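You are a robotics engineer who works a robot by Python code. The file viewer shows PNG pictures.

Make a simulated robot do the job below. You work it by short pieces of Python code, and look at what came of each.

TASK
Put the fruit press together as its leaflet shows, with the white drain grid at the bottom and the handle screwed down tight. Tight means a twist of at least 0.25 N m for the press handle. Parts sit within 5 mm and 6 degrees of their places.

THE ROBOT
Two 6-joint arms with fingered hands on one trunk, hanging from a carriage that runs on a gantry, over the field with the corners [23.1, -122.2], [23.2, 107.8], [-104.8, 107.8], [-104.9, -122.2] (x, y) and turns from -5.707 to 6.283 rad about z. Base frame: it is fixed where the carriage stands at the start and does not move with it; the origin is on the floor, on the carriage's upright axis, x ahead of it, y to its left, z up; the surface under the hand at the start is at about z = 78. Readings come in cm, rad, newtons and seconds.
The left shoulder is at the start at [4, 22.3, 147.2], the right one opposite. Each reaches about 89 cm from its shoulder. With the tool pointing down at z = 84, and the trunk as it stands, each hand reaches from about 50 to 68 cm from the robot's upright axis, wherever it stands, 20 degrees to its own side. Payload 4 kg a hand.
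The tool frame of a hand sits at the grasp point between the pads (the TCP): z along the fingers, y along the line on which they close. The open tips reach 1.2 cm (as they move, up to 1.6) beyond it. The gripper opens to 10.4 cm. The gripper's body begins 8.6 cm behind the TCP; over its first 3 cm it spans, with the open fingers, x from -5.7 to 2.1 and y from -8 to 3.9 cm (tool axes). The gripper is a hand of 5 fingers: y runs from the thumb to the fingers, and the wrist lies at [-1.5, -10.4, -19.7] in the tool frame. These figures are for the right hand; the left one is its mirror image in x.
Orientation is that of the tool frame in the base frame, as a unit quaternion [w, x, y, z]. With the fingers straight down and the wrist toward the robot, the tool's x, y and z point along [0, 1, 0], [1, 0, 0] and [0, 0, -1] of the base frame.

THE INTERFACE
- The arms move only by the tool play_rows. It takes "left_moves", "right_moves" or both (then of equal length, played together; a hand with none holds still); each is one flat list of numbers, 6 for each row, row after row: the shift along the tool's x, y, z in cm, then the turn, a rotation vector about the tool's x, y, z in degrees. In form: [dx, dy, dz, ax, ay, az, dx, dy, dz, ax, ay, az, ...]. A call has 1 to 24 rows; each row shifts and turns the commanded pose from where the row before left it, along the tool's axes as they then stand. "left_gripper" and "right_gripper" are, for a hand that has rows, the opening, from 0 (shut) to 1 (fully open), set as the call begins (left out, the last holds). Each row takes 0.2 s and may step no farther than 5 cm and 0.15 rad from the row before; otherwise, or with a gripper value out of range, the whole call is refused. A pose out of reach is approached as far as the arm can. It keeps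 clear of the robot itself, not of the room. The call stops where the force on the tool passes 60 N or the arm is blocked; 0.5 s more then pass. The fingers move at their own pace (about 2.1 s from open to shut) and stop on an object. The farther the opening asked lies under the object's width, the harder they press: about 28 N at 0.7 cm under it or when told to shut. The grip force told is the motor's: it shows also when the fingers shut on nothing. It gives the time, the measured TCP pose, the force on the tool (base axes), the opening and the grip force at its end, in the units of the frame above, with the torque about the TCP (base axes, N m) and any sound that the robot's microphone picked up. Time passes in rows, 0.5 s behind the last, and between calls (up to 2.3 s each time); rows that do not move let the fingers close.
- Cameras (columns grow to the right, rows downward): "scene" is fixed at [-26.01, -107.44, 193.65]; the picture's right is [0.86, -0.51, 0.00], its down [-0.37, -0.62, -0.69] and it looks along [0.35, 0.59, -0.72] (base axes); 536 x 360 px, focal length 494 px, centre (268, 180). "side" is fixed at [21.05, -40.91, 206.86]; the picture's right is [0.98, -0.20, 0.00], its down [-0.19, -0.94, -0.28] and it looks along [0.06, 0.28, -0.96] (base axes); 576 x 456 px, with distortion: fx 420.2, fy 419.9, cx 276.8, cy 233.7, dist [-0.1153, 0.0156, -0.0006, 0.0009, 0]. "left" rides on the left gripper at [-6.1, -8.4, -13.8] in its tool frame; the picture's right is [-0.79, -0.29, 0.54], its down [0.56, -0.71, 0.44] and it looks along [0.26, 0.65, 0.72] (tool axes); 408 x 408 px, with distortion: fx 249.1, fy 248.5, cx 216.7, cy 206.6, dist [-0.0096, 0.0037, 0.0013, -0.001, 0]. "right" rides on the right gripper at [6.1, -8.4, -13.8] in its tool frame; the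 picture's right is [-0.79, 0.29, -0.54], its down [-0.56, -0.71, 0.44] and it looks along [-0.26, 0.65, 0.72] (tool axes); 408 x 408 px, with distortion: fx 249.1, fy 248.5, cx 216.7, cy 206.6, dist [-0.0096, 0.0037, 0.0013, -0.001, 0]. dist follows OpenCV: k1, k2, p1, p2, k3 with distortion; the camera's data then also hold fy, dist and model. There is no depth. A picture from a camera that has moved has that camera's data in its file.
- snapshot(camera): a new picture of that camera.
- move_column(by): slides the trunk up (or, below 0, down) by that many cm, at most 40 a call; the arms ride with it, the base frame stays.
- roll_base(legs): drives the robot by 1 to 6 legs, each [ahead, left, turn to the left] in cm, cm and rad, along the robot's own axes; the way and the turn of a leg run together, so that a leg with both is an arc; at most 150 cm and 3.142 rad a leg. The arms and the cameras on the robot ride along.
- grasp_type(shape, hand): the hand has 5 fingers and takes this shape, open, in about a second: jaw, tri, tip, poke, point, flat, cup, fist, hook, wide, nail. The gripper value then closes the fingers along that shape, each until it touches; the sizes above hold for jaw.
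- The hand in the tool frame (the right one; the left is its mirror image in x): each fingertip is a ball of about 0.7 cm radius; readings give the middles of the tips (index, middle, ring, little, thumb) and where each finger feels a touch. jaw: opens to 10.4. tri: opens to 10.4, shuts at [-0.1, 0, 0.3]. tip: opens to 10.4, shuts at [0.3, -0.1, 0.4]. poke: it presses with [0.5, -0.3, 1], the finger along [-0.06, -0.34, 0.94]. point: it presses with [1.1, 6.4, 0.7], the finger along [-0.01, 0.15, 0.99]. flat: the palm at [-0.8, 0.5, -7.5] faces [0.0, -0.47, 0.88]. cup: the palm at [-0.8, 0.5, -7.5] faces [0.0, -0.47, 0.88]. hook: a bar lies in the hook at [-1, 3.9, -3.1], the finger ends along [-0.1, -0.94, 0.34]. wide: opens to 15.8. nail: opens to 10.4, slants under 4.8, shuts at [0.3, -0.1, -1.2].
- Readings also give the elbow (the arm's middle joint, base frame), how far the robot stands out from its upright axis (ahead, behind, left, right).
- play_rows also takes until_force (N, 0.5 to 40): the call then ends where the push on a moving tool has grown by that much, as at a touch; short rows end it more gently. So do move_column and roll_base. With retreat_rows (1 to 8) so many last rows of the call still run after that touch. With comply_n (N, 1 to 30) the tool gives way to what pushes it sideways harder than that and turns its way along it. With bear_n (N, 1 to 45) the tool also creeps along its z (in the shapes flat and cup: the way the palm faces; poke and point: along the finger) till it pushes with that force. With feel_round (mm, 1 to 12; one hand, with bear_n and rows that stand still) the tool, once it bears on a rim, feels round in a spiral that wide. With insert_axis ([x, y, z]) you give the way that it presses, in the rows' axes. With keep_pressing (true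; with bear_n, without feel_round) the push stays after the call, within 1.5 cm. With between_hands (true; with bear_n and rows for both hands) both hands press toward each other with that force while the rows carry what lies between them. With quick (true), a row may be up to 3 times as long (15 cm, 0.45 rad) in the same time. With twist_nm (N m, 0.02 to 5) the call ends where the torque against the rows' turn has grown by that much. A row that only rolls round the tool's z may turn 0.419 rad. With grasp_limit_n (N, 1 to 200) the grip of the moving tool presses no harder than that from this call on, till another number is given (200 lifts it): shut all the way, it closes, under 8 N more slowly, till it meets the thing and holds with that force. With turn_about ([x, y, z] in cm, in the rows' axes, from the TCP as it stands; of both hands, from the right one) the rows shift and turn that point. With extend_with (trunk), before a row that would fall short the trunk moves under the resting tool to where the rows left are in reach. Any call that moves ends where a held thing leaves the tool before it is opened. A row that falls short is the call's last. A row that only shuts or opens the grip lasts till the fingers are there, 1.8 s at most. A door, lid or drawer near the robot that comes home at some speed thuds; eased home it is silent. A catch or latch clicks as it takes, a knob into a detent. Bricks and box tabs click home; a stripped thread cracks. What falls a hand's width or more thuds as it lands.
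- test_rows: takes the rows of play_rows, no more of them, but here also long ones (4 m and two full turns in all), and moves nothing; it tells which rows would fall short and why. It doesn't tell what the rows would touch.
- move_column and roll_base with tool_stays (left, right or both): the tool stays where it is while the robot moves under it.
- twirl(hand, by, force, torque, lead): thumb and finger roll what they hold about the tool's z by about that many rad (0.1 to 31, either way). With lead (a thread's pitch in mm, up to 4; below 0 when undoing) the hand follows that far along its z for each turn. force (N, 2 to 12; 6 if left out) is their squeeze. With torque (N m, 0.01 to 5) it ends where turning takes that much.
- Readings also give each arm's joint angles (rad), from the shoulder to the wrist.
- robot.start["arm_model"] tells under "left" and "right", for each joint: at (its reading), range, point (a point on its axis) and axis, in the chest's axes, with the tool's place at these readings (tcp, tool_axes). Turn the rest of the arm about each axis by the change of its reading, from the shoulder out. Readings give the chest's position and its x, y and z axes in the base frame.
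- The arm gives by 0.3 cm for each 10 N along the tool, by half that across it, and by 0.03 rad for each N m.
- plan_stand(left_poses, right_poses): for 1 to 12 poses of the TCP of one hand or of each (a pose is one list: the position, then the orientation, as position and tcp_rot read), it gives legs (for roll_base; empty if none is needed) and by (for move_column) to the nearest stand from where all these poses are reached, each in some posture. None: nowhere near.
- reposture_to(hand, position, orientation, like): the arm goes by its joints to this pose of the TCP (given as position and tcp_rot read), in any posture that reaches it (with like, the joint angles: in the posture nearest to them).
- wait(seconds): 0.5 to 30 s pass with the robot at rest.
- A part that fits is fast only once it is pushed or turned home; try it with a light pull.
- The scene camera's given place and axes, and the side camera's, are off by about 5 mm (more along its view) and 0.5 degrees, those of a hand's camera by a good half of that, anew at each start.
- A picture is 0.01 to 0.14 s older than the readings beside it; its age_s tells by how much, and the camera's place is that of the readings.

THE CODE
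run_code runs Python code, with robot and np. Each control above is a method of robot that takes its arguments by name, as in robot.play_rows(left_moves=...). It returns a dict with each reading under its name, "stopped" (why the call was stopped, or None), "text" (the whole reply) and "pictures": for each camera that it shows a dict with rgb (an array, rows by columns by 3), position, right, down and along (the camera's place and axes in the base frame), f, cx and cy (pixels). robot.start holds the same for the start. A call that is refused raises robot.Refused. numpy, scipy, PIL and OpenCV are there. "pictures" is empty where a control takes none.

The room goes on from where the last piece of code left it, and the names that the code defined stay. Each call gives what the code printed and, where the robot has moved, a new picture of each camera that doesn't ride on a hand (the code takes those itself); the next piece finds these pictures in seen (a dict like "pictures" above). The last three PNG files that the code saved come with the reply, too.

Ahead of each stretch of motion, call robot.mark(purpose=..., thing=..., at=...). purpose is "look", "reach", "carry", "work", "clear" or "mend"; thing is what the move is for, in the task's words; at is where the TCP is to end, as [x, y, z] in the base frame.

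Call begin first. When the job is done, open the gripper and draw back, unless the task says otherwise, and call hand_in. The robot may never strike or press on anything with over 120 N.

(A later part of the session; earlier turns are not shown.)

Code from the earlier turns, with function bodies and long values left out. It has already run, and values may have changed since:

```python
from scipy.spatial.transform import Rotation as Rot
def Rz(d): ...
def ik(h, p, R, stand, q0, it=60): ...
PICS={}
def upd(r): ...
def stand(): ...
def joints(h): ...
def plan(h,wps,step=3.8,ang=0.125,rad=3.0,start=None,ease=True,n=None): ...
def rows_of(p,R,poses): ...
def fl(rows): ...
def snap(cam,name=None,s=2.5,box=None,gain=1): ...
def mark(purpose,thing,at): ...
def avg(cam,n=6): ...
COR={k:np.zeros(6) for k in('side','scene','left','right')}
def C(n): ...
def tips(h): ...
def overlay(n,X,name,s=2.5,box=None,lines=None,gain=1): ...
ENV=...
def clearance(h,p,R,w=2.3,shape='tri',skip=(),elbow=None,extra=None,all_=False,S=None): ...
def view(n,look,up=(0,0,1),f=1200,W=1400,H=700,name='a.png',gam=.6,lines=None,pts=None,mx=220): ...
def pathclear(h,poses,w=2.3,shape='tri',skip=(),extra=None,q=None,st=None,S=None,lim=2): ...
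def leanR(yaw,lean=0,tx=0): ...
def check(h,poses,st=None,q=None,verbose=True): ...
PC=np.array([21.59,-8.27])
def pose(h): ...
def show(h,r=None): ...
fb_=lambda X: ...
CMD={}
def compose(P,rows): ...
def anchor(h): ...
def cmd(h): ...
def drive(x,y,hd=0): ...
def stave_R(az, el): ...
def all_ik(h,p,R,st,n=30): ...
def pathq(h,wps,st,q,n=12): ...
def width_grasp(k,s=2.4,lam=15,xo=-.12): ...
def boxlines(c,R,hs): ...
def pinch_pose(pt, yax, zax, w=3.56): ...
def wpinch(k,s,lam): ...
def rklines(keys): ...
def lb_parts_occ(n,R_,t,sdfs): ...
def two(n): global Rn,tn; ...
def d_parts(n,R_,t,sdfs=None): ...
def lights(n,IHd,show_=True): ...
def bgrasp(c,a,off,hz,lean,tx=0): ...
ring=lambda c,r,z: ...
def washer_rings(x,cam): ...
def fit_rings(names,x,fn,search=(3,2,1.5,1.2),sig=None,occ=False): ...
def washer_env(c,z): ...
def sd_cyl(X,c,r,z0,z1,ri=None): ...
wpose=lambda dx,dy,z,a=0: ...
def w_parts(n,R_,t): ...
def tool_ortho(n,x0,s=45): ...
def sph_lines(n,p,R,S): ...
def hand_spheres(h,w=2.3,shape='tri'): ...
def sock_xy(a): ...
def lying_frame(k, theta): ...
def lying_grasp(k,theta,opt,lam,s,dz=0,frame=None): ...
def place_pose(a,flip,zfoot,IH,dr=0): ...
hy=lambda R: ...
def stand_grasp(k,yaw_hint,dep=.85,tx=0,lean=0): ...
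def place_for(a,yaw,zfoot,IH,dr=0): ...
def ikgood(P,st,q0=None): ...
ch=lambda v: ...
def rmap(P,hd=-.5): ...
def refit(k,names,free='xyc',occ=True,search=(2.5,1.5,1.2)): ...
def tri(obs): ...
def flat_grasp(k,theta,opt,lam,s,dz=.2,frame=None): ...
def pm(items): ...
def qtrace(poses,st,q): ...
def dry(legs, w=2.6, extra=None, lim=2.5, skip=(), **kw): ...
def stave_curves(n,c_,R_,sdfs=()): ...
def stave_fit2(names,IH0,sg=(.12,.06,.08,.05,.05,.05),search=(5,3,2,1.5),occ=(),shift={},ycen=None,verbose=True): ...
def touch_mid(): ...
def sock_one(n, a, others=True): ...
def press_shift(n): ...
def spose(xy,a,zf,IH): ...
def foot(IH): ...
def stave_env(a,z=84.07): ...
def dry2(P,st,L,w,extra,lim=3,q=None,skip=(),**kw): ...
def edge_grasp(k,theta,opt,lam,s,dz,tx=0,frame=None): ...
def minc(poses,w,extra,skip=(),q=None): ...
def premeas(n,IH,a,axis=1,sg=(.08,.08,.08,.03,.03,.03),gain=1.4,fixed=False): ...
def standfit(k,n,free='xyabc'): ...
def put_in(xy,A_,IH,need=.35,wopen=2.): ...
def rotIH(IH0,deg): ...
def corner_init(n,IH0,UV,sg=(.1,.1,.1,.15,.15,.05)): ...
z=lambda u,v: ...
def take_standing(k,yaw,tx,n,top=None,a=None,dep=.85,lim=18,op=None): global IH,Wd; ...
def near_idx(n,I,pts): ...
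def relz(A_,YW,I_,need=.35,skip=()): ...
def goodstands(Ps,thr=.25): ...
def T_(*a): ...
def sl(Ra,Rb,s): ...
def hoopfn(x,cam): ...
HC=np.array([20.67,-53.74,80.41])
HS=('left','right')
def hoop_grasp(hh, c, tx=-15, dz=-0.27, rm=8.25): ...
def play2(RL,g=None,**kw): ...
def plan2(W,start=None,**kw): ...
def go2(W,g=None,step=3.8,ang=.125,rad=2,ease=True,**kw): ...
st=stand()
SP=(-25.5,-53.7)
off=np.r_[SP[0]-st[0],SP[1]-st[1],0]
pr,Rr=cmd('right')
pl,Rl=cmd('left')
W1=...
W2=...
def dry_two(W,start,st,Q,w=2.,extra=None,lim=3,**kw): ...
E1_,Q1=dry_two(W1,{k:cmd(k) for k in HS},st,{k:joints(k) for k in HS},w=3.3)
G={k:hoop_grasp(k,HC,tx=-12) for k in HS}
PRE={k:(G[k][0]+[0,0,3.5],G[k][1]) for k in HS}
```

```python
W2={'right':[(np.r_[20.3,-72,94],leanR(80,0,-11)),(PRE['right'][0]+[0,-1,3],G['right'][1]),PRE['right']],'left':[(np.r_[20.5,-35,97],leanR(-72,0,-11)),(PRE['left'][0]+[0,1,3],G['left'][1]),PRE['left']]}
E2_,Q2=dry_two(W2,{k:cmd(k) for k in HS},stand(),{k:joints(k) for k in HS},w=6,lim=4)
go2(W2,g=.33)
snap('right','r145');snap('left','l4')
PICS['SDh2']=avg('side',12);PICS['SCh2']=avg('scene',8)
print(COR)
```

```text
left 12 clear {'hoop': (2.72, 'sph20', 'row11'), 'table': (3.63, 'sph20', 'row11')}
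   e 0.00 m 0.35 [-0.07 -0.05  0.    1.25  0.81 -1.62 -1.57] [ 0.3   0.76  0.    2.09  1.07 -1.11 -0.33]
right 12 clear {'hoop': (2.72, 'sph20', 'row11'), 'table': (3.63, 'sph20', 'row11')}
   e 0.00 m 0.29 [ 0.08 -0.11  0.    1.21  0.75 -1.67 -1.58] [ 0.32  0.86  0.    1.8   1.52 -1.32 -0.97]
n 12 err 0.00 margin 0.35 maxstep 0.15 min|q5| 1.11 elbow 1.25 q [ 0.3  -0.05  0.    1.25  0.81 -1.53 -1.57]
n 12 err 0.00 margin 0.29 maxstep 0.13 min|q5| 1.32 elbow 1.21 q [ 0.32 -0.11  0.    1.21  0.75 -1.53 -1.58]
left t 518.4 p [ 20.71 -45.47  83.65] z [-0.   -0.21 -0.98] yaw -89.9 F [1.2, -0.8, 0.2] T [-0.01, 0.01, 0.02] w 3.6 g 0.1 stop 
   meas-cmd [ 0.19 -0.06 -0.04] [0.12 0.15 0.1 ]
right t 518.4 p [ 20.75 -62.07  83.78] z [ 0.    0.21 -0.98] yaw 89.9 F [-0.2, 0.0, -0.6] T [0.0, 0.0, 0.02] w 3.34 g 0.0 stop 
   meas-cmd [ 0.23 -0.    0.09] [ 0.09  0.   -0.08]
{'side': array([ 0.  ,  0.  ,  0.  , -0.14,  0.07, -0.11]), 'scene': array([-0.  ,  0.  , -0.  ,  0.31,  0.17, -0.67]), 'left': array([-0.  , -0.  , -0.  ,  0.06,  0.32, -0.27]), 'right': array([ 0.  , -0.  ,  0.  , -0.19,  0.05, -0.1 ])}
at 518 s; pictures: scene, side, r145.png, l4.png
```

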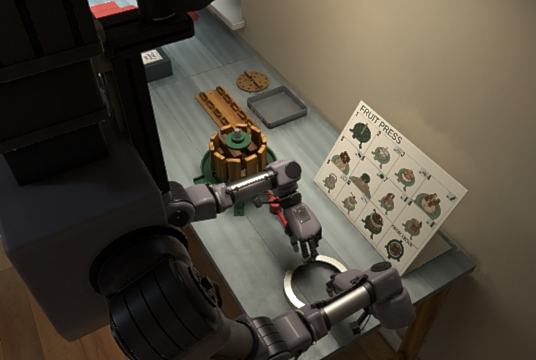

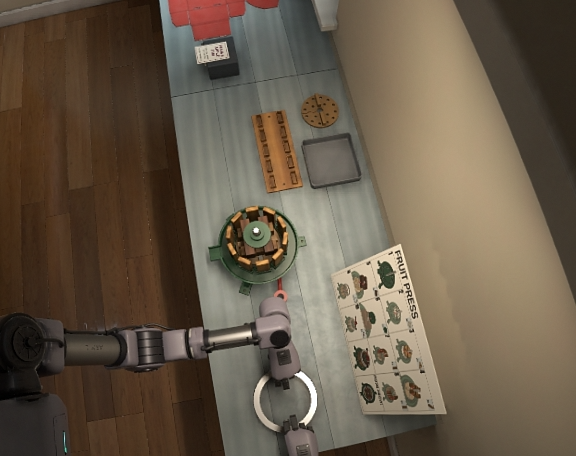

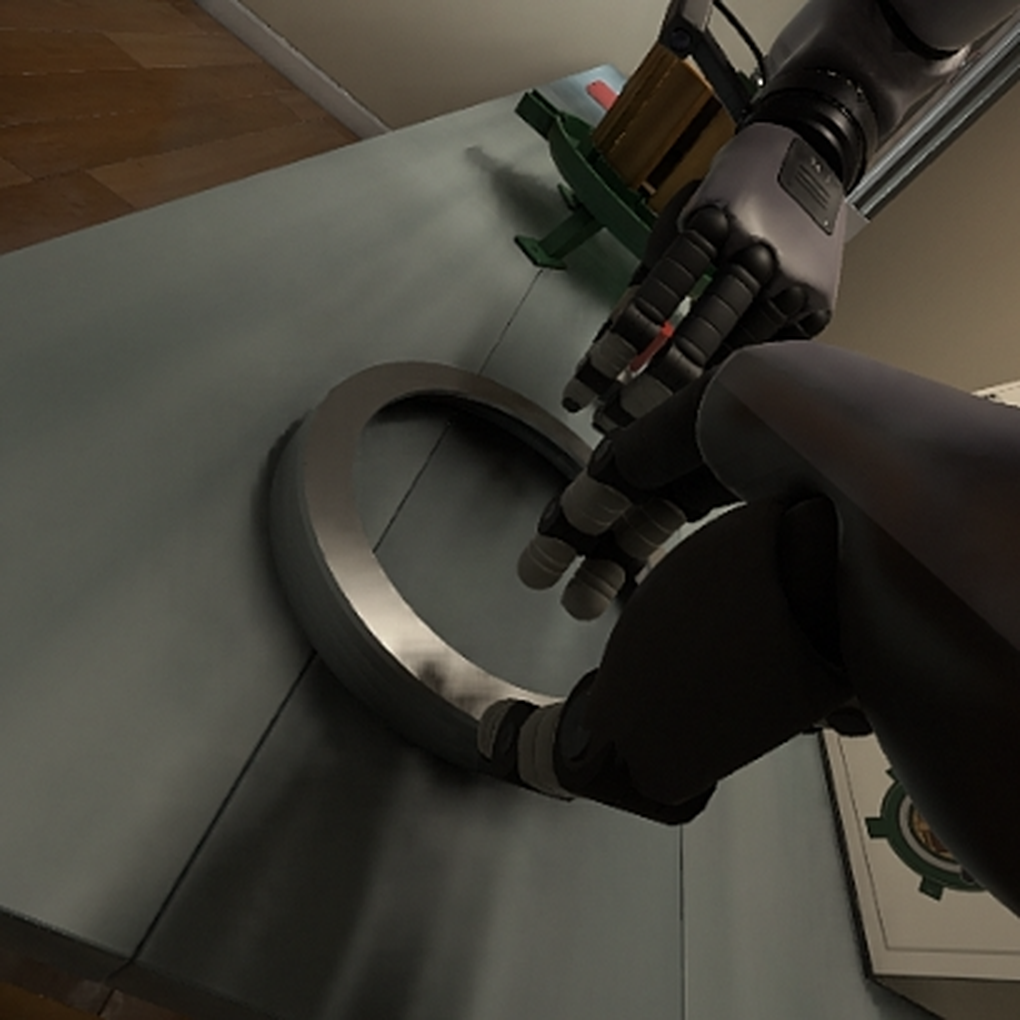

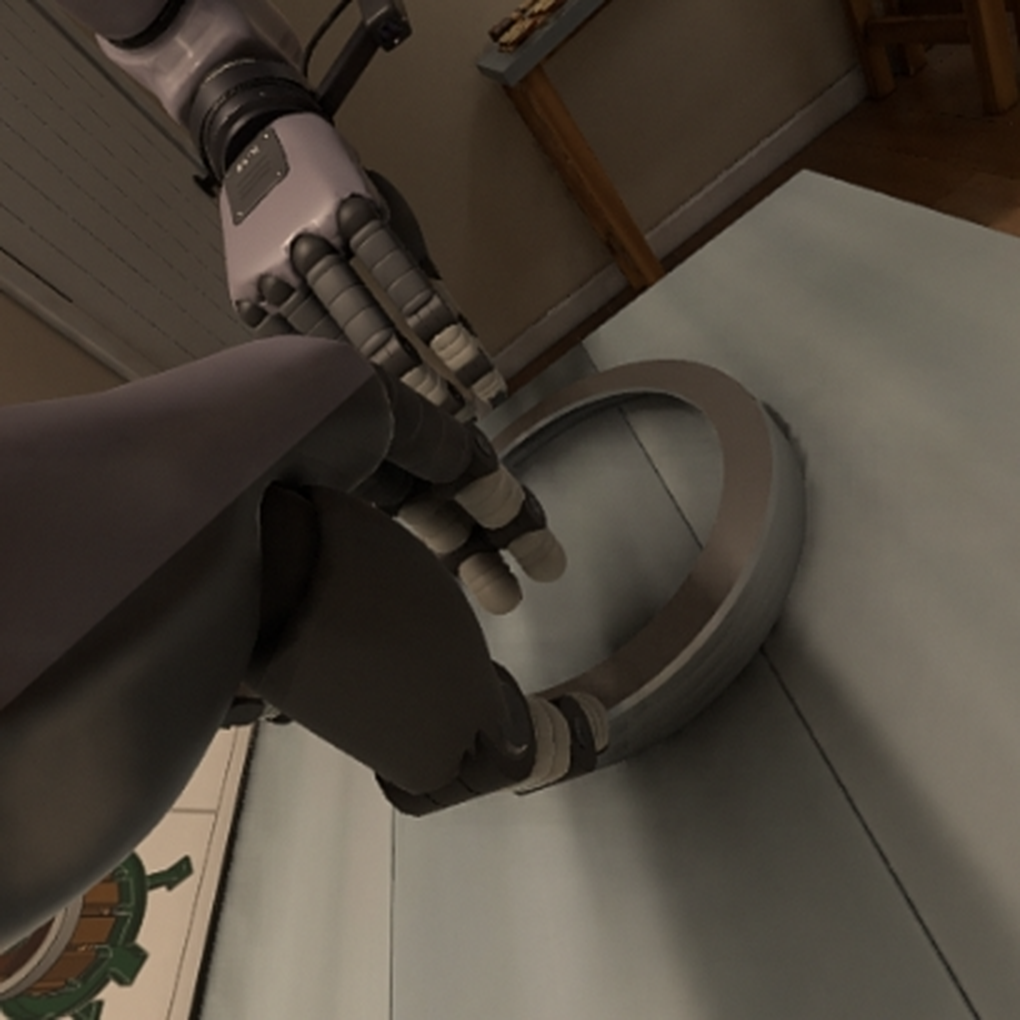

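```python
def hoopfn2(x,cam,A0=95,A1=265):
    cx,cy,zt,ro,ri=x;A=np.radians(np.linspace(A0,A1,90))
    f=lambda r,z,A:np.c_[cx+r*np.cos(A),cy+r*np.sin(A),np.full(len(A),z)]
    return [f(ro,zt,A),f(ri,zt,A)]
x0=[20.67,-53.74,80.41,9.11,7.3]
xr=fit_rings(['r145'],x0,hoopfn2,search=(4,2.5,1.5),sig=[1,1,1,.02,.02])
xl=fit_rings(['l4'],x0,hoopfn2,search=(4,2.5,1.5),sig=[1,1,1,.02,.02])
xb=fit_rings(['r145','l4'],x0,hoopfn2,search=(4,2.5,1.5))
Lr=hoopfn2(xb,0)+[ring(xb,xb[3],xb[2]-2.3)]
overlay('r145',None,'a.png',5,(90,130,290,330),Lr,1.8);overlay('l4',None,'b.png',5,(150,130,350,330),Lr,1.8)
Ls=[L for a in 18+36*np.arange(10) for L in [np.array([np.r_[sock_xy(a),95.05]+Rz(a+90)@[sx*1.8,sy*.6,0] for sx,sy in[(-1,-1),(1,-1),(1,1),(-1,1),(-1,-1)]])]]
view('SDh2',np.r_[PC,95],up=(1,0,0),f=5200,W=1000,H=1000,name='c.png',lines=Ls,gam=.8)
```

```text
[ 20.69 -53.97  80.58   8.97   7.31] n 155 med 0.15
[ 20.95 -53.33  80.57   9.12   7.18] n 177 med 0.30
[ 20.54 -53.75  80.27   8.89   7.14] n 280 med 0.49
at 518 s; pictures: a.png, b.png, c.png
```

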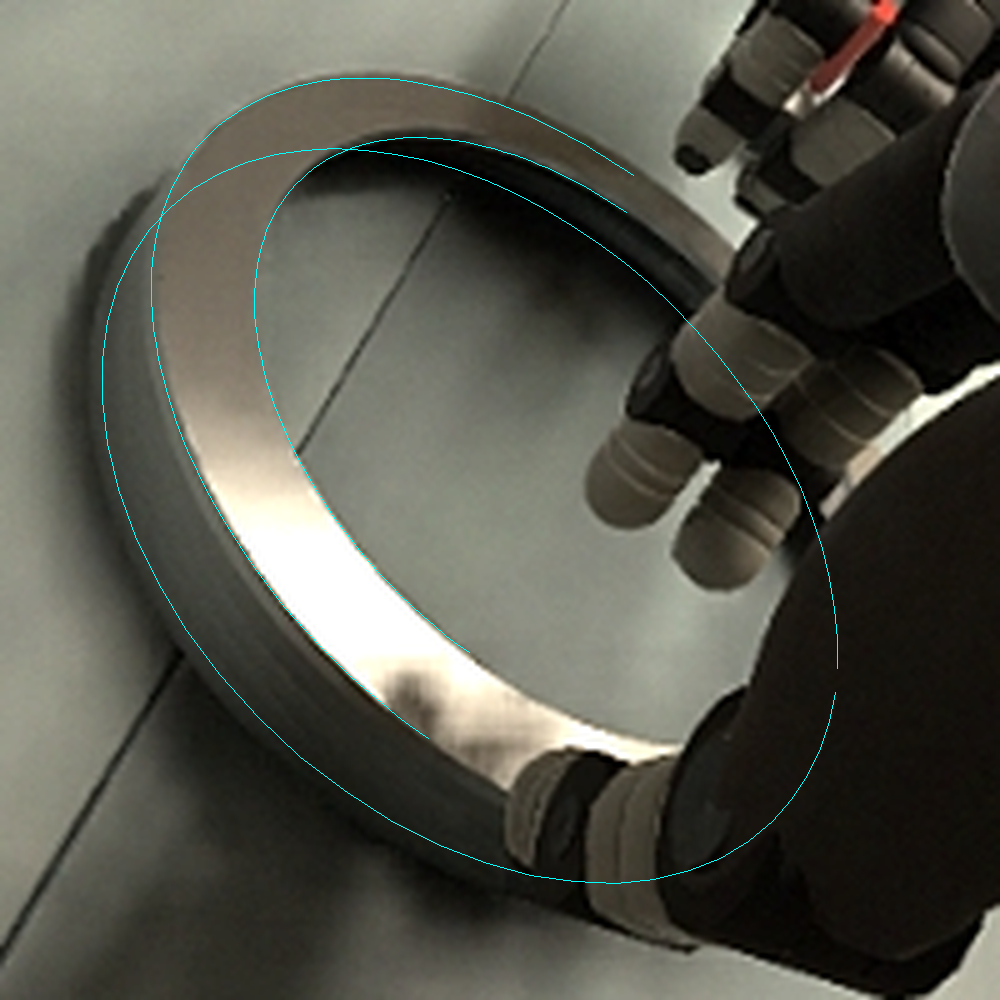

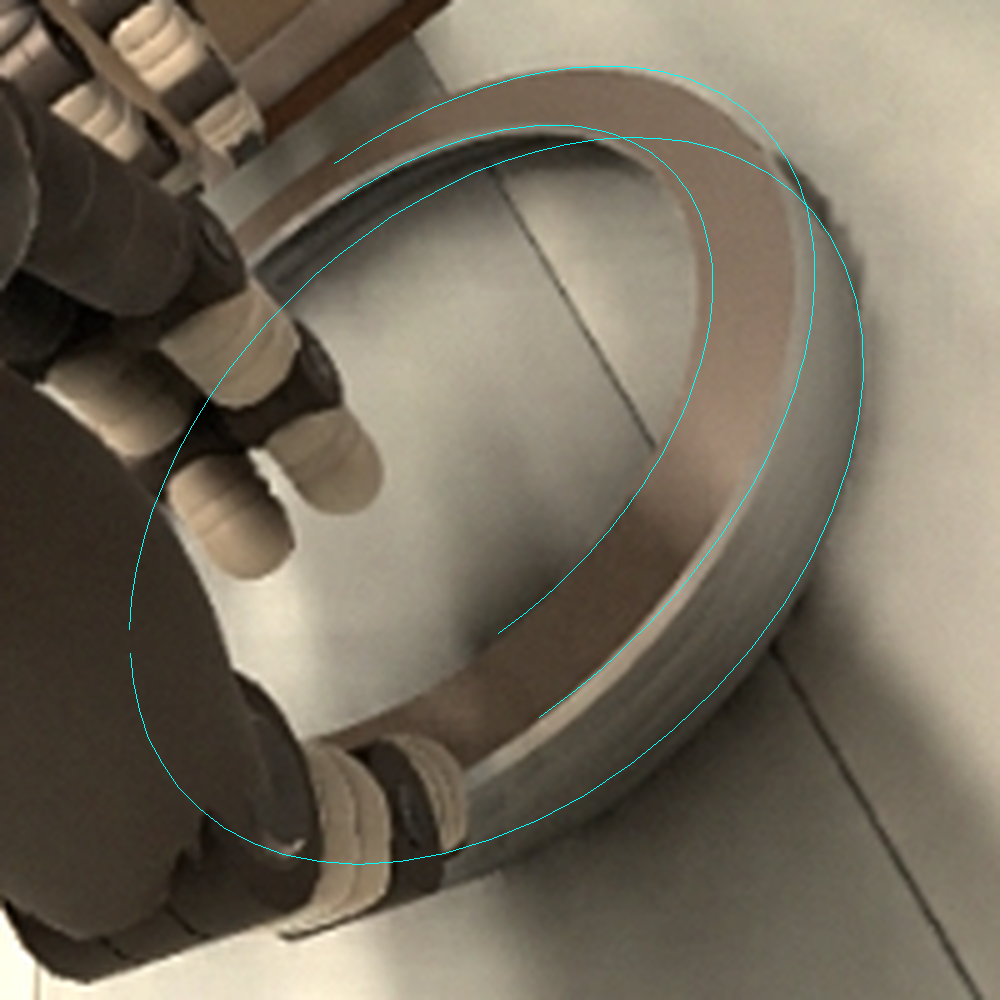

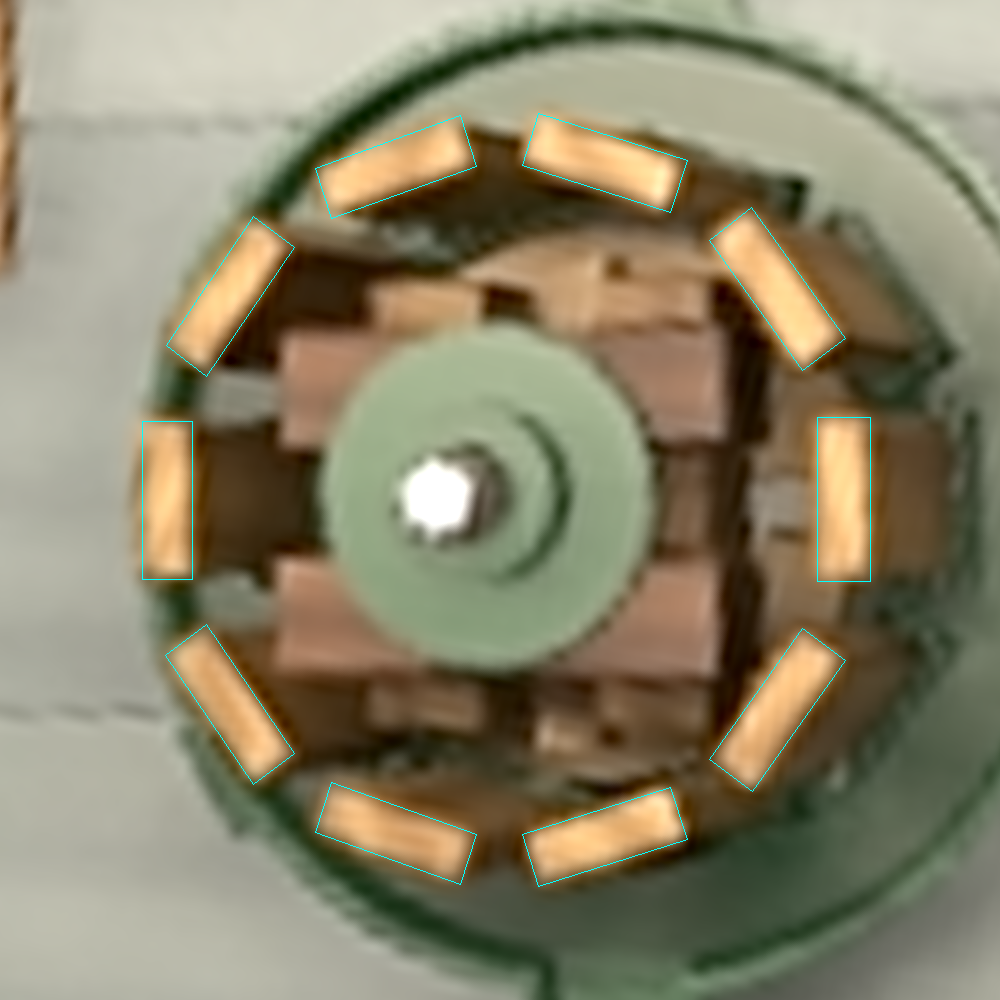

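```python
def hoopfn3(x,cam):
    cx,cy,zt,ro,ri,bl=x;A=np.linspace(0,2*np.pi,140,endpoint=False);b=bl if cam[2]>150 else 0
    if cam[2]<100 and cam[1]<-60: A=np.radians(np.linspace(100,262,140))
    f=lambda r,z,A:np.c_[cx+r*np.cos(A),cy+r*np.sin(A),np.full(len(A),z)]
    return [f(ro+b,zt,A),f(ri-b,zt,A)]
for names in (['r145','SDh','SCh'],['r145','r4','r5','r6','r87','r88','r126','r130'],['r145','r4','r5','r6','r87','r88','r126','r130','SDh','SCh']):
    x3=fit_rings(names,[20.72,-53.78,80.42,9.04,7.37,.06],hoopfn3,search=(2.5,1.5,1.2),sig=[9,9,9,9,9,.2],occ=True)
Lr=hoopfn3(x3,C('r145')['position'])+[ring(x3,9.2,78.05),ring(x3,9.2,x3[2]-.15)]
overlay('r145',None,'a.png',5,(90,130,290,330),Lr,2.2)
view('r88',HC,f=2600,W=1100,H=600,name='b.png',lines=[ring(x3,x3[3],x3[2]),ring(x3,x3[4],x3[2]),ring(x3,x3[4],x3[2]-.3),ring(x3,9.2,78.05),ring(x3,8.9,78.05)])
```

```text
[ 20.71 -53.73  80.39   9.04   7.36   0.08] n 799 med 0.13
[ 20.67 -53.73  80.38   9.04   7.32   0.06] n 729 med 0.32
[ 20.68 -53.73  80.38   9.05   7.33   0.06] n 1288 med 0.20
at 518 s; pictures: a.png, b.png
```

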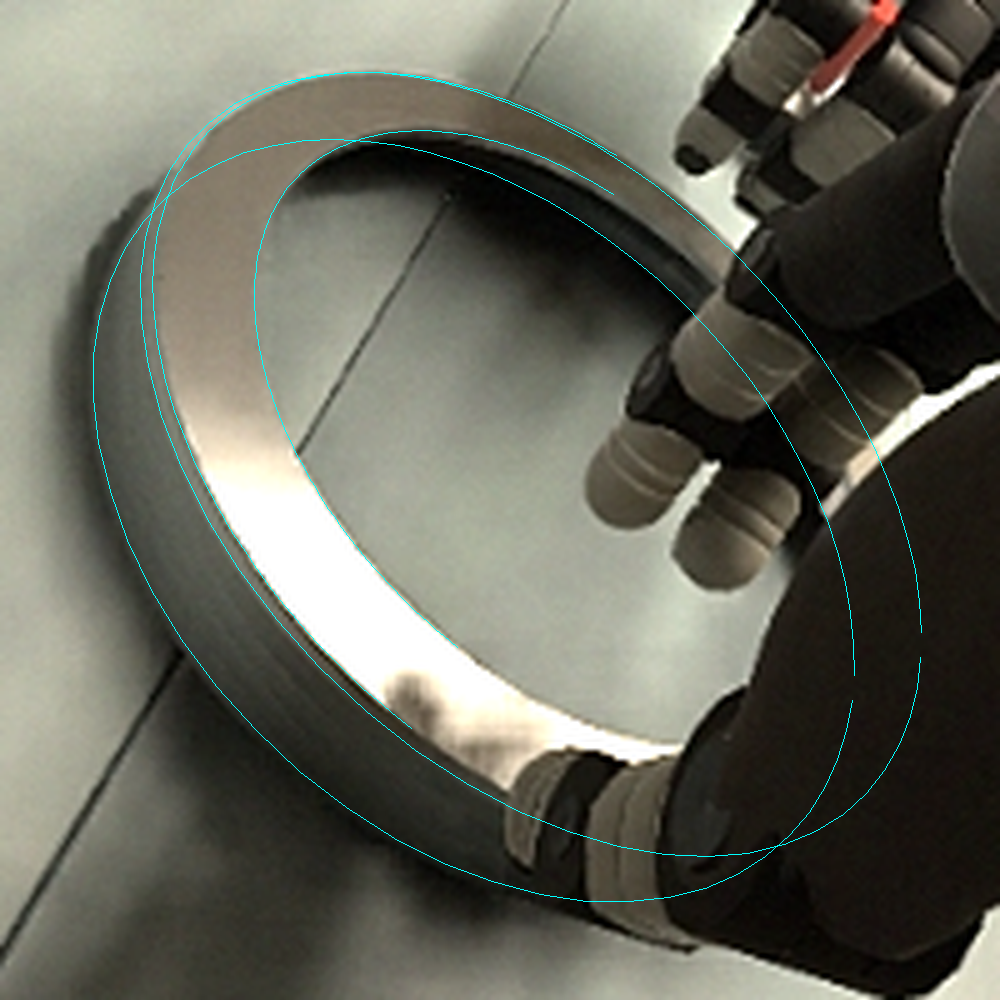

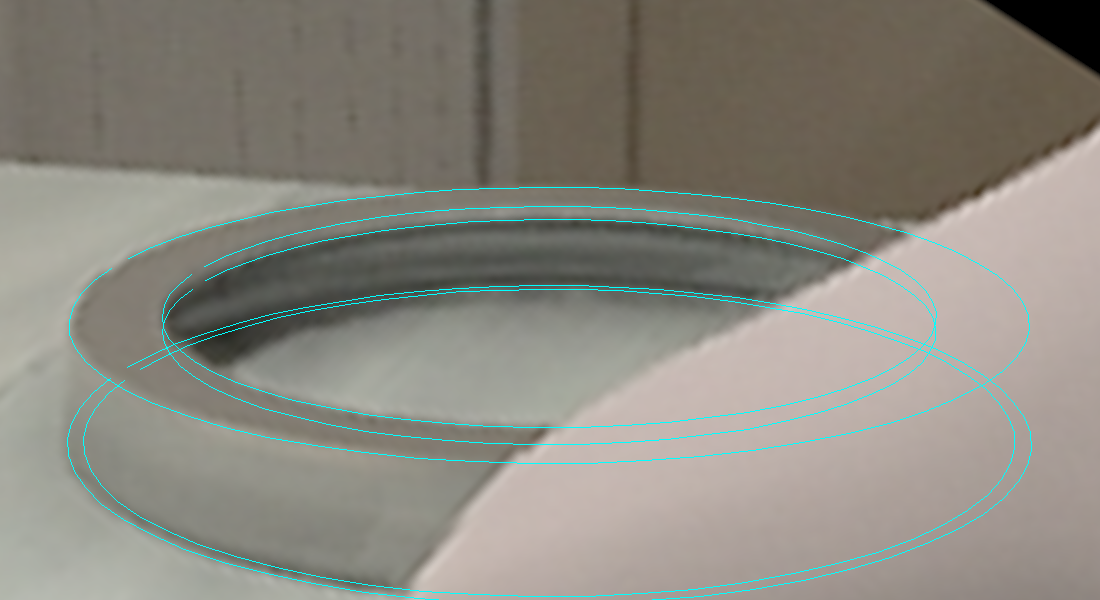

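```python
HC=np.array([20.69,-53.73,80.39])
G={k:hoop_grasp(k,HC,tx=-12,rm=8.27) for k in HS}
r=go2({k:[(G[k][0]+[0,0,1.8],G[k][1]),G[k]] for k in HS},step=1.,rad=1,until_force=4)
def rimtips(k,c):
    T_=tips(k)[[0,1,4]]-c;return np.c_[T_[:,0],np.linalg.norm(T_[:,:2],axis=1),T_[:,2]].round(2).tolist()
for k in HS: print(k,rimtips(k,HC))
```

```text
n 6 err 0.01 margin 0.35 maxstep 0.04 min|q5| 1.44 elbow 1.06 q [ 0.35 -0.04  0.    1.06  0.82 -1.44 -1.67]
n 6 err 0.01 margin 0.30 maxstep 0.04 min|q5| 1.43 elbow 1.02 q [ 0.37 -0.1   0.    1.02  0.77 -1.43 -1.68]
left t 520.3 p [ 20.41 -45.29  80.14] z [-0.   -0.2  -0.98] yaw -90.1 F [-0.4, 0.0, 0.1] T [0.01, 0.03, 0.01] w 3.6 g 0.1 stop 
   meas-cmd [-0.13  0.09 -0.03] [ 0.18  0.07 -0.07]
right t 520.3 p [ 20.65 -62.19  80.06] z [-0.    0.21 -0.98] yaw 89.9 F [0.7, -0.4, 0.2] T [0.0, 0.0, 0.0] w 3.34 g 0.0 stop 
   meas-cmd [ 0.11 -0.11 -0.11] [ 0.09  0.14 -0.11]
left [[-1.04, 6.04, -0.14], [0.7, 6.04, -0.09], [-0.31, 11.0, -1.02]]
right [[-0.9, 6.02, -0.21], [1.03, 6.17, -0.18], [-0.0, 10.9, -1.21]]
at 520 s; pictures: scene, side
```

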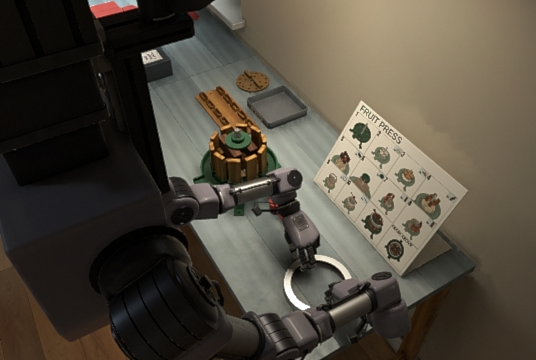

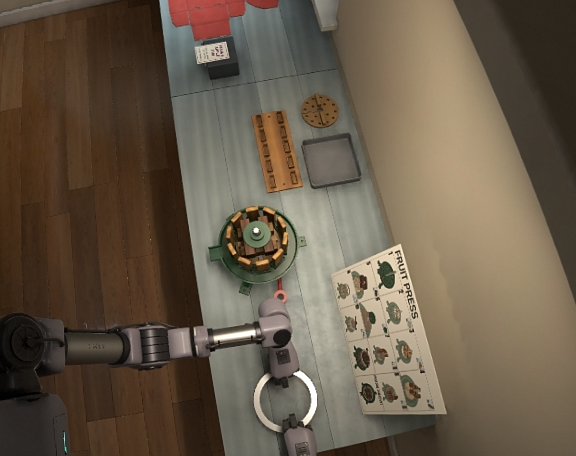

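```python
Z=lambda n:{k:np.zeros((n,6)) for k in HS}
r=play2(Z(3),g=0,grasp_limit_n=16)
if min(r['left_gripper_force'],r['right_gripper_force'])<10: r=play2(Z(2))
for k in HS: print(k,rimtips(k,HC))
snap('right','r146');snap('left','l5')
```

```text
left t 523.4 p [ 20.47 -45.31  80.11] z [-0.   -0.2  -0.98] yaw -89.9 F [0.5, -0.7, -0.1] T [0.06, 0.04, -0.01] w 1.54 g 15.3 stop 
    left_touch: [[-0.75, 1.11, 0.28], [1.11, 1.04, 0.24], -, -, [0.09, -0.86, 0.43]]
   meas-cmd [-0.03  0.04 -0.05] [0.2  0.1  0.13]
right t 523.4 p [ 20.66 -62.22  80.09] z [ 0.    0.21 -0.98] yaw 89.9 F [0.7, -0.4, 0.9] T [-0.03, 0.0, -0.02] w 1.46 g 15.9 stop 
    right_touch: [[0.73, 1.06, 0.18], [-1.09, 1.04, 0.19], -, -, [-0.1, -0.75, 0.39]]
   meas-cmd [ 0.09 -0.11 -0.05] [-0.12 -0.03 -0.06]
left [[-0.8, 6.9, -0.37], [0.71, 6.9, -0.23], [-0.24, 9.72, -0.81]]
right [[-0.76, 7.02, -0.39], [0.92, 6.9, -0.31], [-0.04, 9.78, -0.75]]
at 523 s; pictures: scene, side, r146.png, l5.png
```

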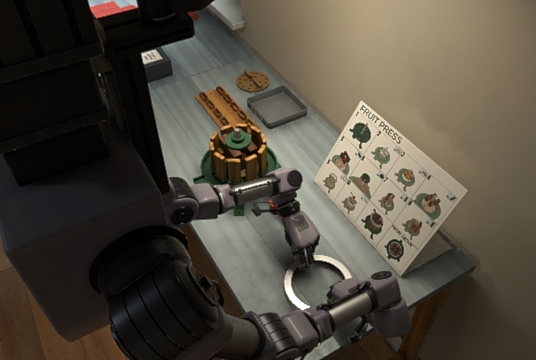

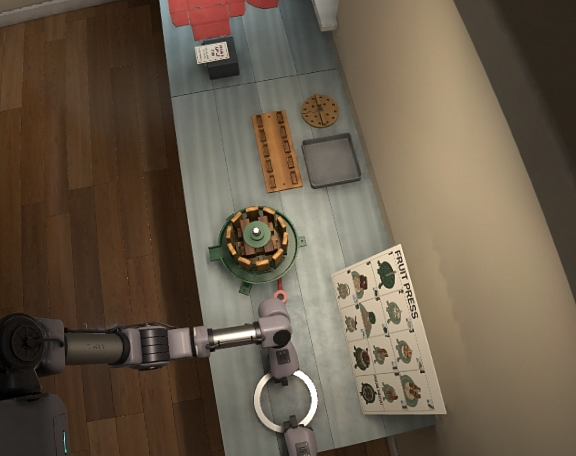

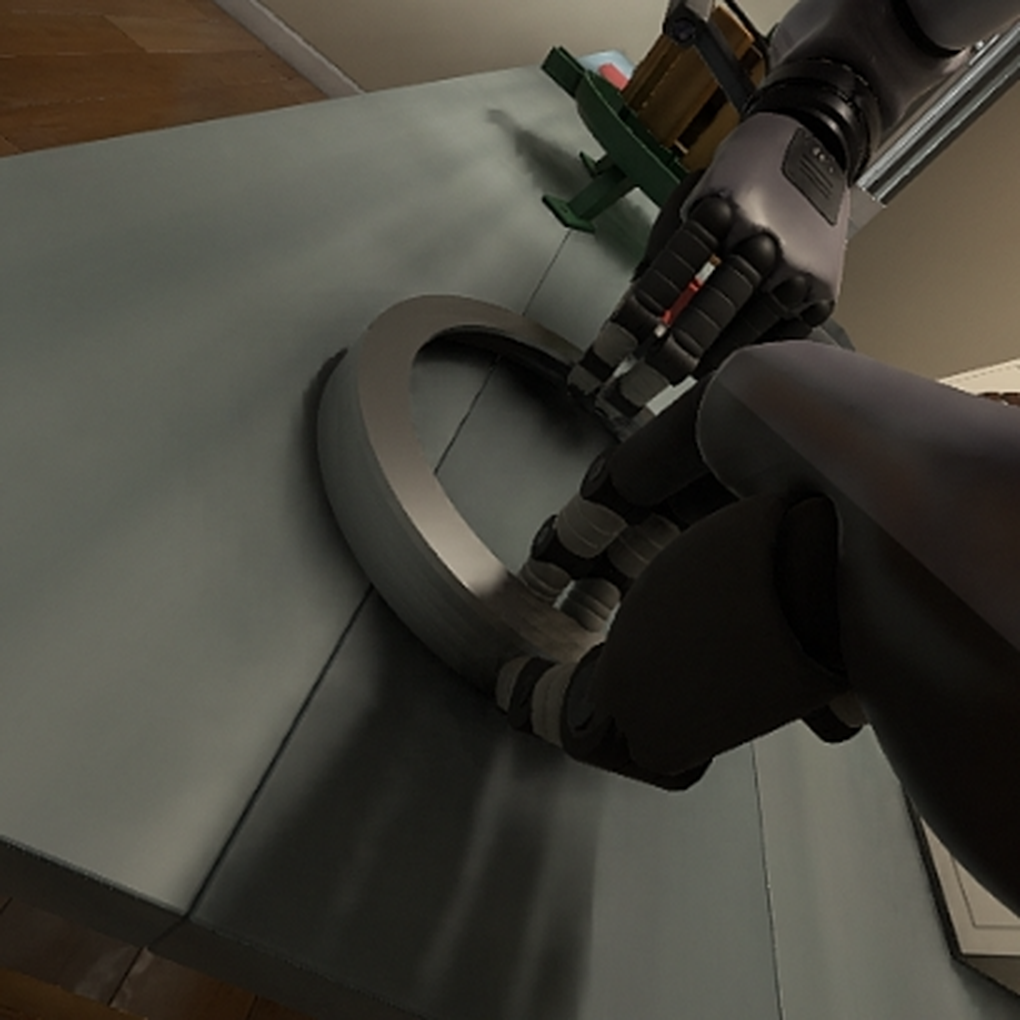

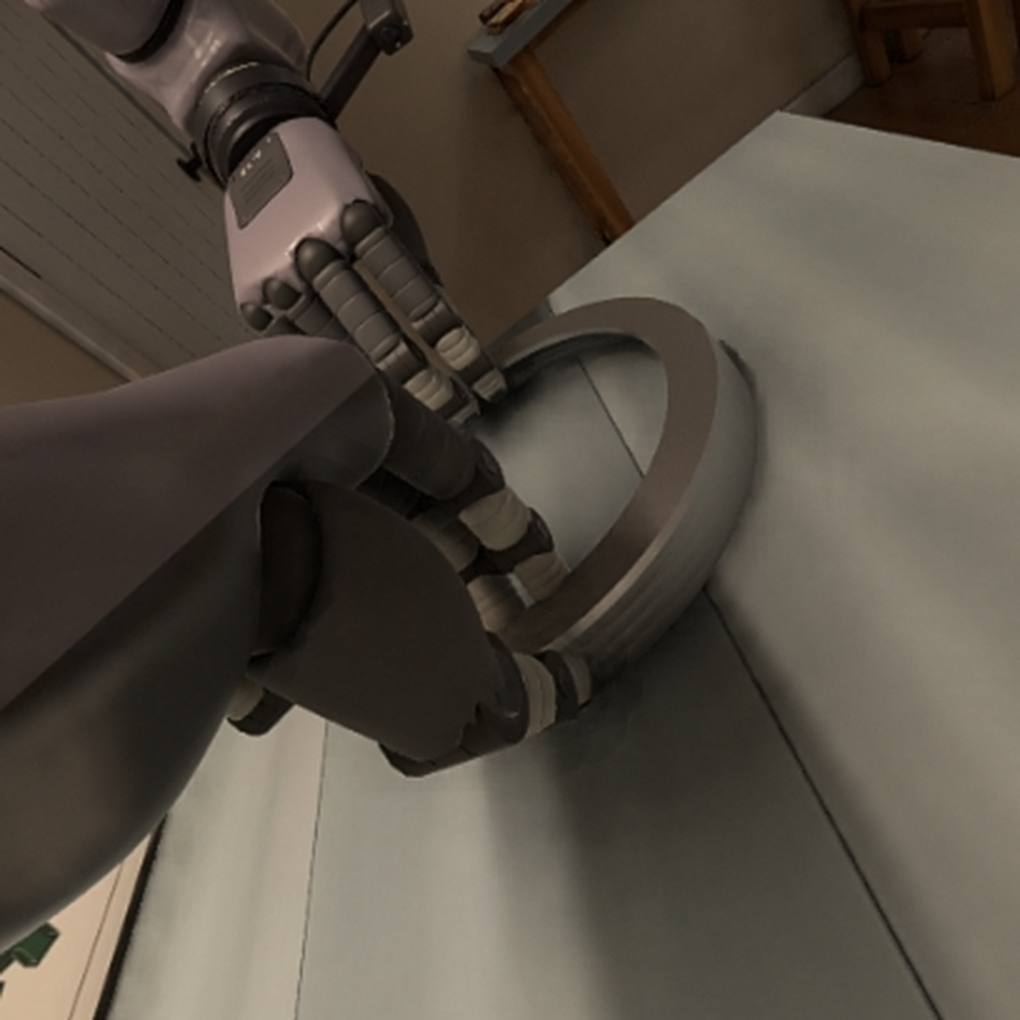

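```python
IHH={k:(pose(k)[1].T,pose(k)[1].T@(HC-pose(k)[0])) for k in HS}
ENV.pop('hoop',None)
mark('carry','hoop',G['right'][0]+np.r_[PC,96.0]-HC)
c0={k:cmd(k) for k in HS}
r=go2({k:[(c0[k][0]+[0,0,3],c0[k][1]),(c0[k][0]+[4,0,23.3],c0[k][1])] for k in HS},step=2.8,rad=2)
snap('right','r147');snap('left','l6')
def hoop_pose(k='right'):
    p,R=pose(k);return p+R@IHH[k][1],R@IHH[k][0]
def hoopfn4(x,cam):
    Q=Rot.from_rotvec([x[3],x[4],0]).as_matrix();A=np.linspace(0,2*np.pi,140,endpoint=False);b=.07 if cam[2]>150 else 0
    if cam[2]<150: A=np.radians(np.linspace(100,258,110))
    f=lambda r,z,A:x[:3]+np.c_[r*np.cos(A),r*np.sin(A),np.full(len(A),z)]@Q.T
    return [f(9.04+b,0,A),f(7.35-b,0,A)]
for k in HS: print(k,hoop_pose(k)[0],hoop_pose(k)[1][:,2])
np.set_printoptions(precision=3,suppress=True)
x0=np.r_[hoop_pose()[0],0,0]
xa=fit_rings(['r146'],np.r_[HC,0,0],hoopfn4,search=(4,2.5,1.5),sig=[.3,.3,.3,.05,.05]);print(xa)
xh=fit_rings(['r147'],x0,hoopfn4,search=(5,3,2,1.5),sig=[.3,.3,.3,.05,.05]);print(xh)
overlay('r147',None,'a.png',2.5,None,hoopfn4(xh,[0,0,0]),1.5)
```

```text
n 11 err 0.01 margin 0.09 maxstep 0.11 min|q5| 1.48 elbow 1.14 q [ 0.44 -0.06  0.    1.68  0.87 -1.92 -1.14]
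n 11 err 0.01 margin 0.08 maxstep 0.11 min|q5| 1.47 elbow 1.09 q [ 0.46 -0.14  0.    1.64  0.79 -1.92 -1.17]
left t 526.2 p [ 24.41 -45.28 103.34] z [-0.   -0.2  -0.98] yaw -89.9 F [-0.1, -0.3, -2.1] T [0.08, 0.02, -0.03] w 1.37 g 16.0 stop 
    left_touch: [[-0.67, 1.13, 0.31], [1.12, 1.17, 0.32], -, -, [0.04, -0.78, 0.38]]
   meas-cmd [-0.08  0.06 -0.11] [0.21 0.11 0.07]
right t 526.2 p [ 24.43 -62.29 103.5 ] z [-0.    0.21 -0.98] yaw 89.8 F [-0.1, -0.4, -2.9] T [-0.12, 0.0, 0.03] w 1.45 g 15.9 stop 
    right_touch: [[0.69, 1.14, 0.26], [-1.08, 1.24, 0.31], -, -, [0.0, -0.75, 0.39]]
   meas-cmd [-0.16 -0.16  0.07] [-0.16  0.01 -0.1 ]
left [ 24.63 -53.7  103.62] [ 0. -0.  1.]
right [ 24.46 -53.8  103.8 ] [0. 0. 1.]
[ 20.75 -53.69  80.41  -0.     0.  ] n 180 med 0.13
[ 20.754 -53.686  80.413  -0.001   0.004]
[ 24.57 -53.57 103.62  -0.01   0.03] n 212 med 0.13
[ 24.568 -53.575 103.622  -0.01    0.029]
at 526 s; pictures: scene, side, r147.png, l6.png, a.png
```

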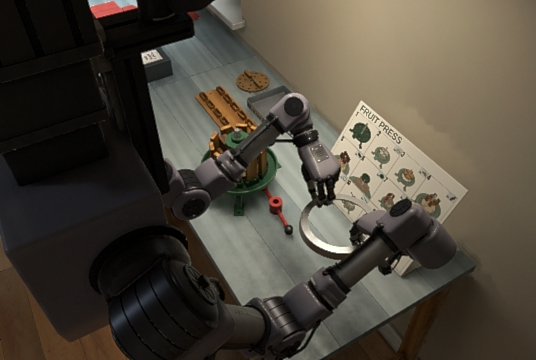

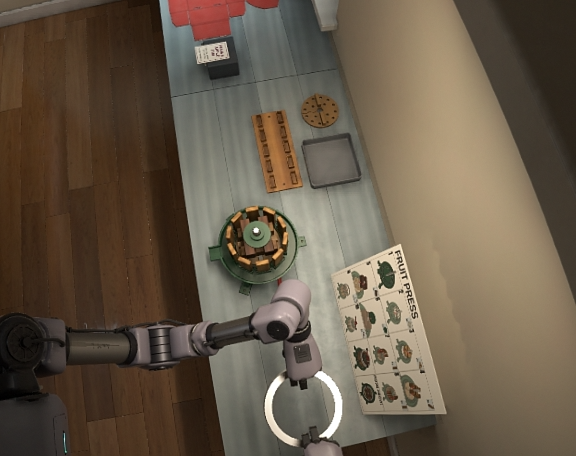

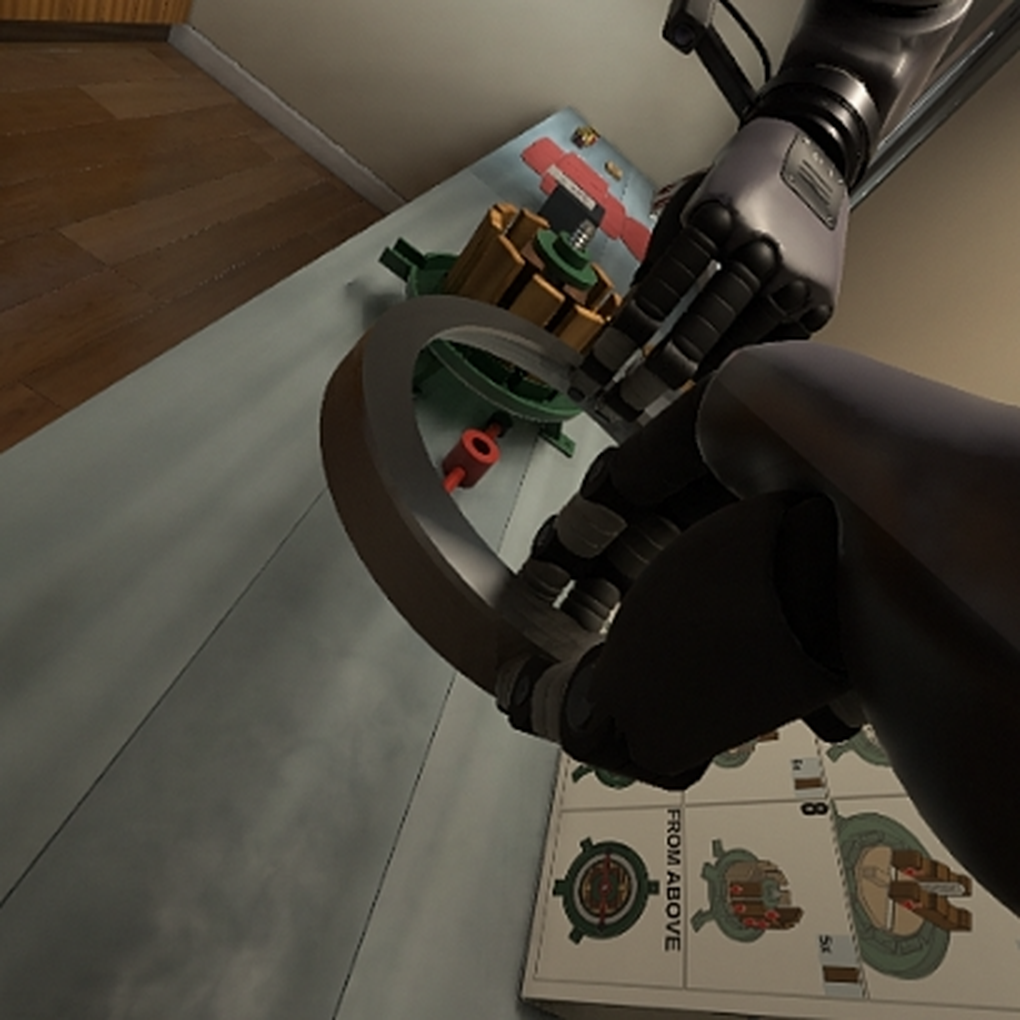

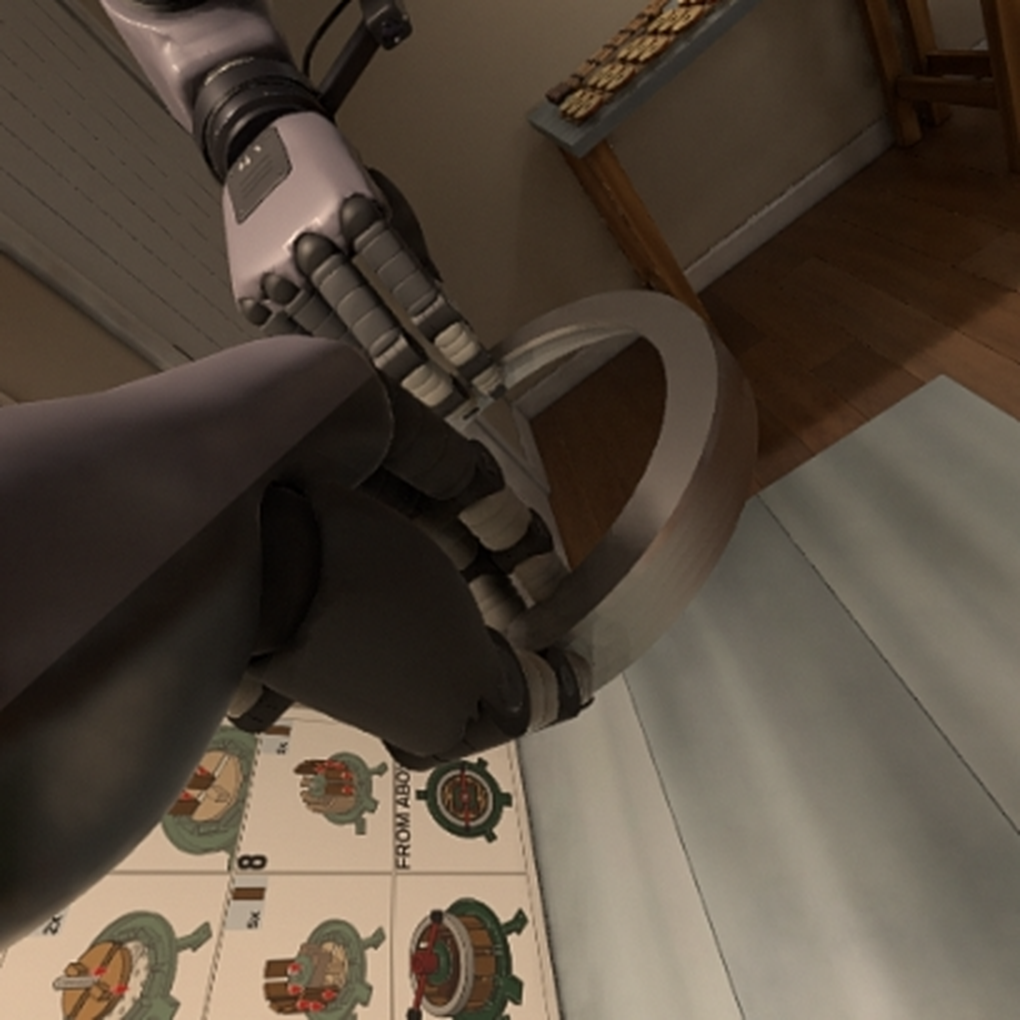

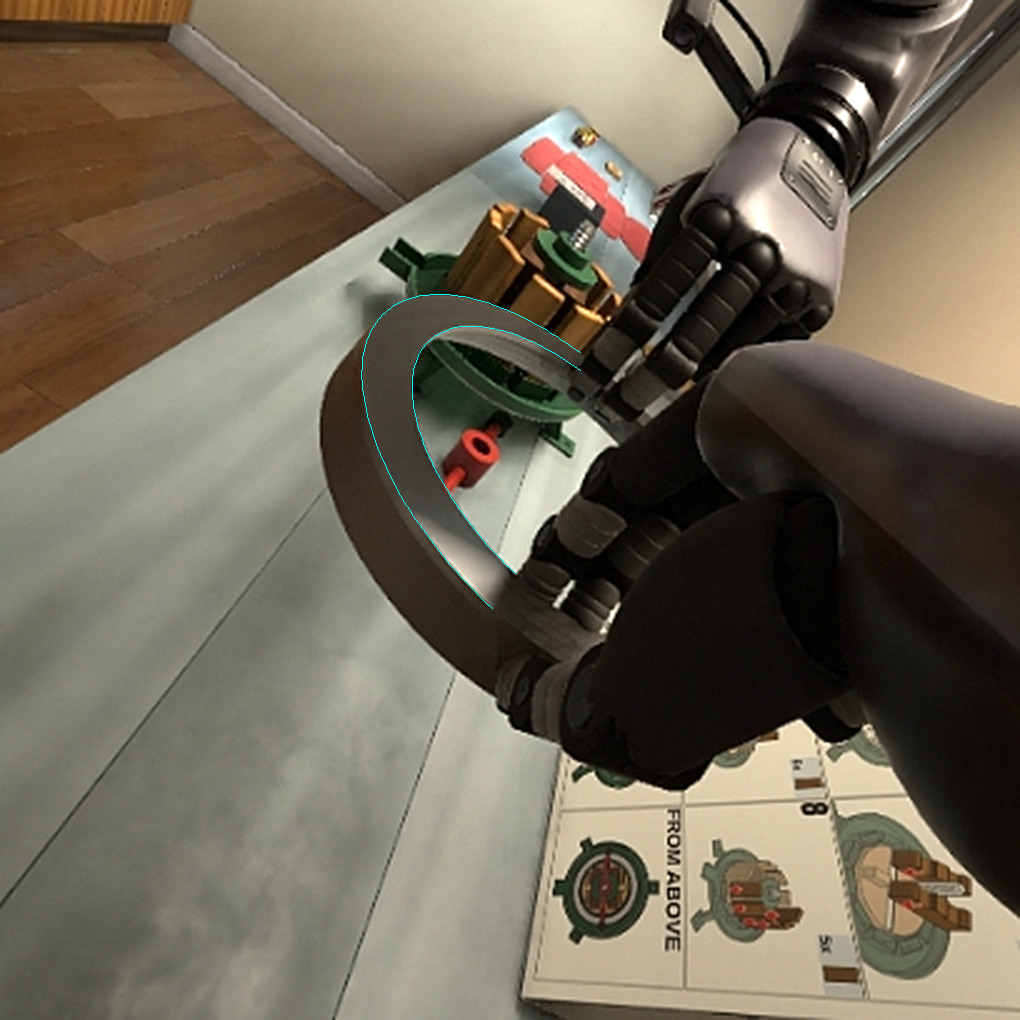

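```python
st=stand();d=np.r_[PC]-xh[:2]
drive(st[0]+d[0],st[1]+d[1])
for k in HS: show(k)
snap('right','r148');snap('left','l7')
xh2=fit_rings(['r148'],np.r_[hoop_pose()[0]+[.1,.2,-.18],xh[3:]],hoopfn4,search=(5,3,2,1.5),sig=[.3,.3,.3,.05,.05]);print(xh2)
overlay('r148',None,'a.png',2.5,None,hoopfn4(xh2,[0,0,0]),1.5)
```

```text
stand (-29.23, -9.38, 141.01, -0.4010639059667059) None
left t 529.2 p [ 21.011   0.336 103.255] z [-0.002 -0.203 -0.979] yaw -89.5 F [0.6, -0.4, -1.5] T [0.07, -0.03, 0.03] w 1.36 g 15.8 stop 
    left_touch: [[-0.67, 1.05, 0.32], [1.12, 1.06, 0.33], -, -, [-0.01, -0.78, 0.39]]
right t 529.2 p [ 21.416 -16.841 103.44 ] z [ 0.     0.205 -0.979] yaw 90.3 F [0.6, 0.7, -2.2] T [-0.08, 0.0, -0.04] w 1.47 g 15.6 stop 
    right_touch: [[0.64, 1.08, 0.19], [-1.08, 1.07, 0.22], -, -, [-0.11, -0.72, 0.4]]
[ 21.52  -8.36 103.7   -0.01   0.02] n 190 med 0.15
[ 21.52   -8.357 103.704  -0.013   0.017]
at 529 s; pictures: scene, side, r148.png, l7.png, a.png
```

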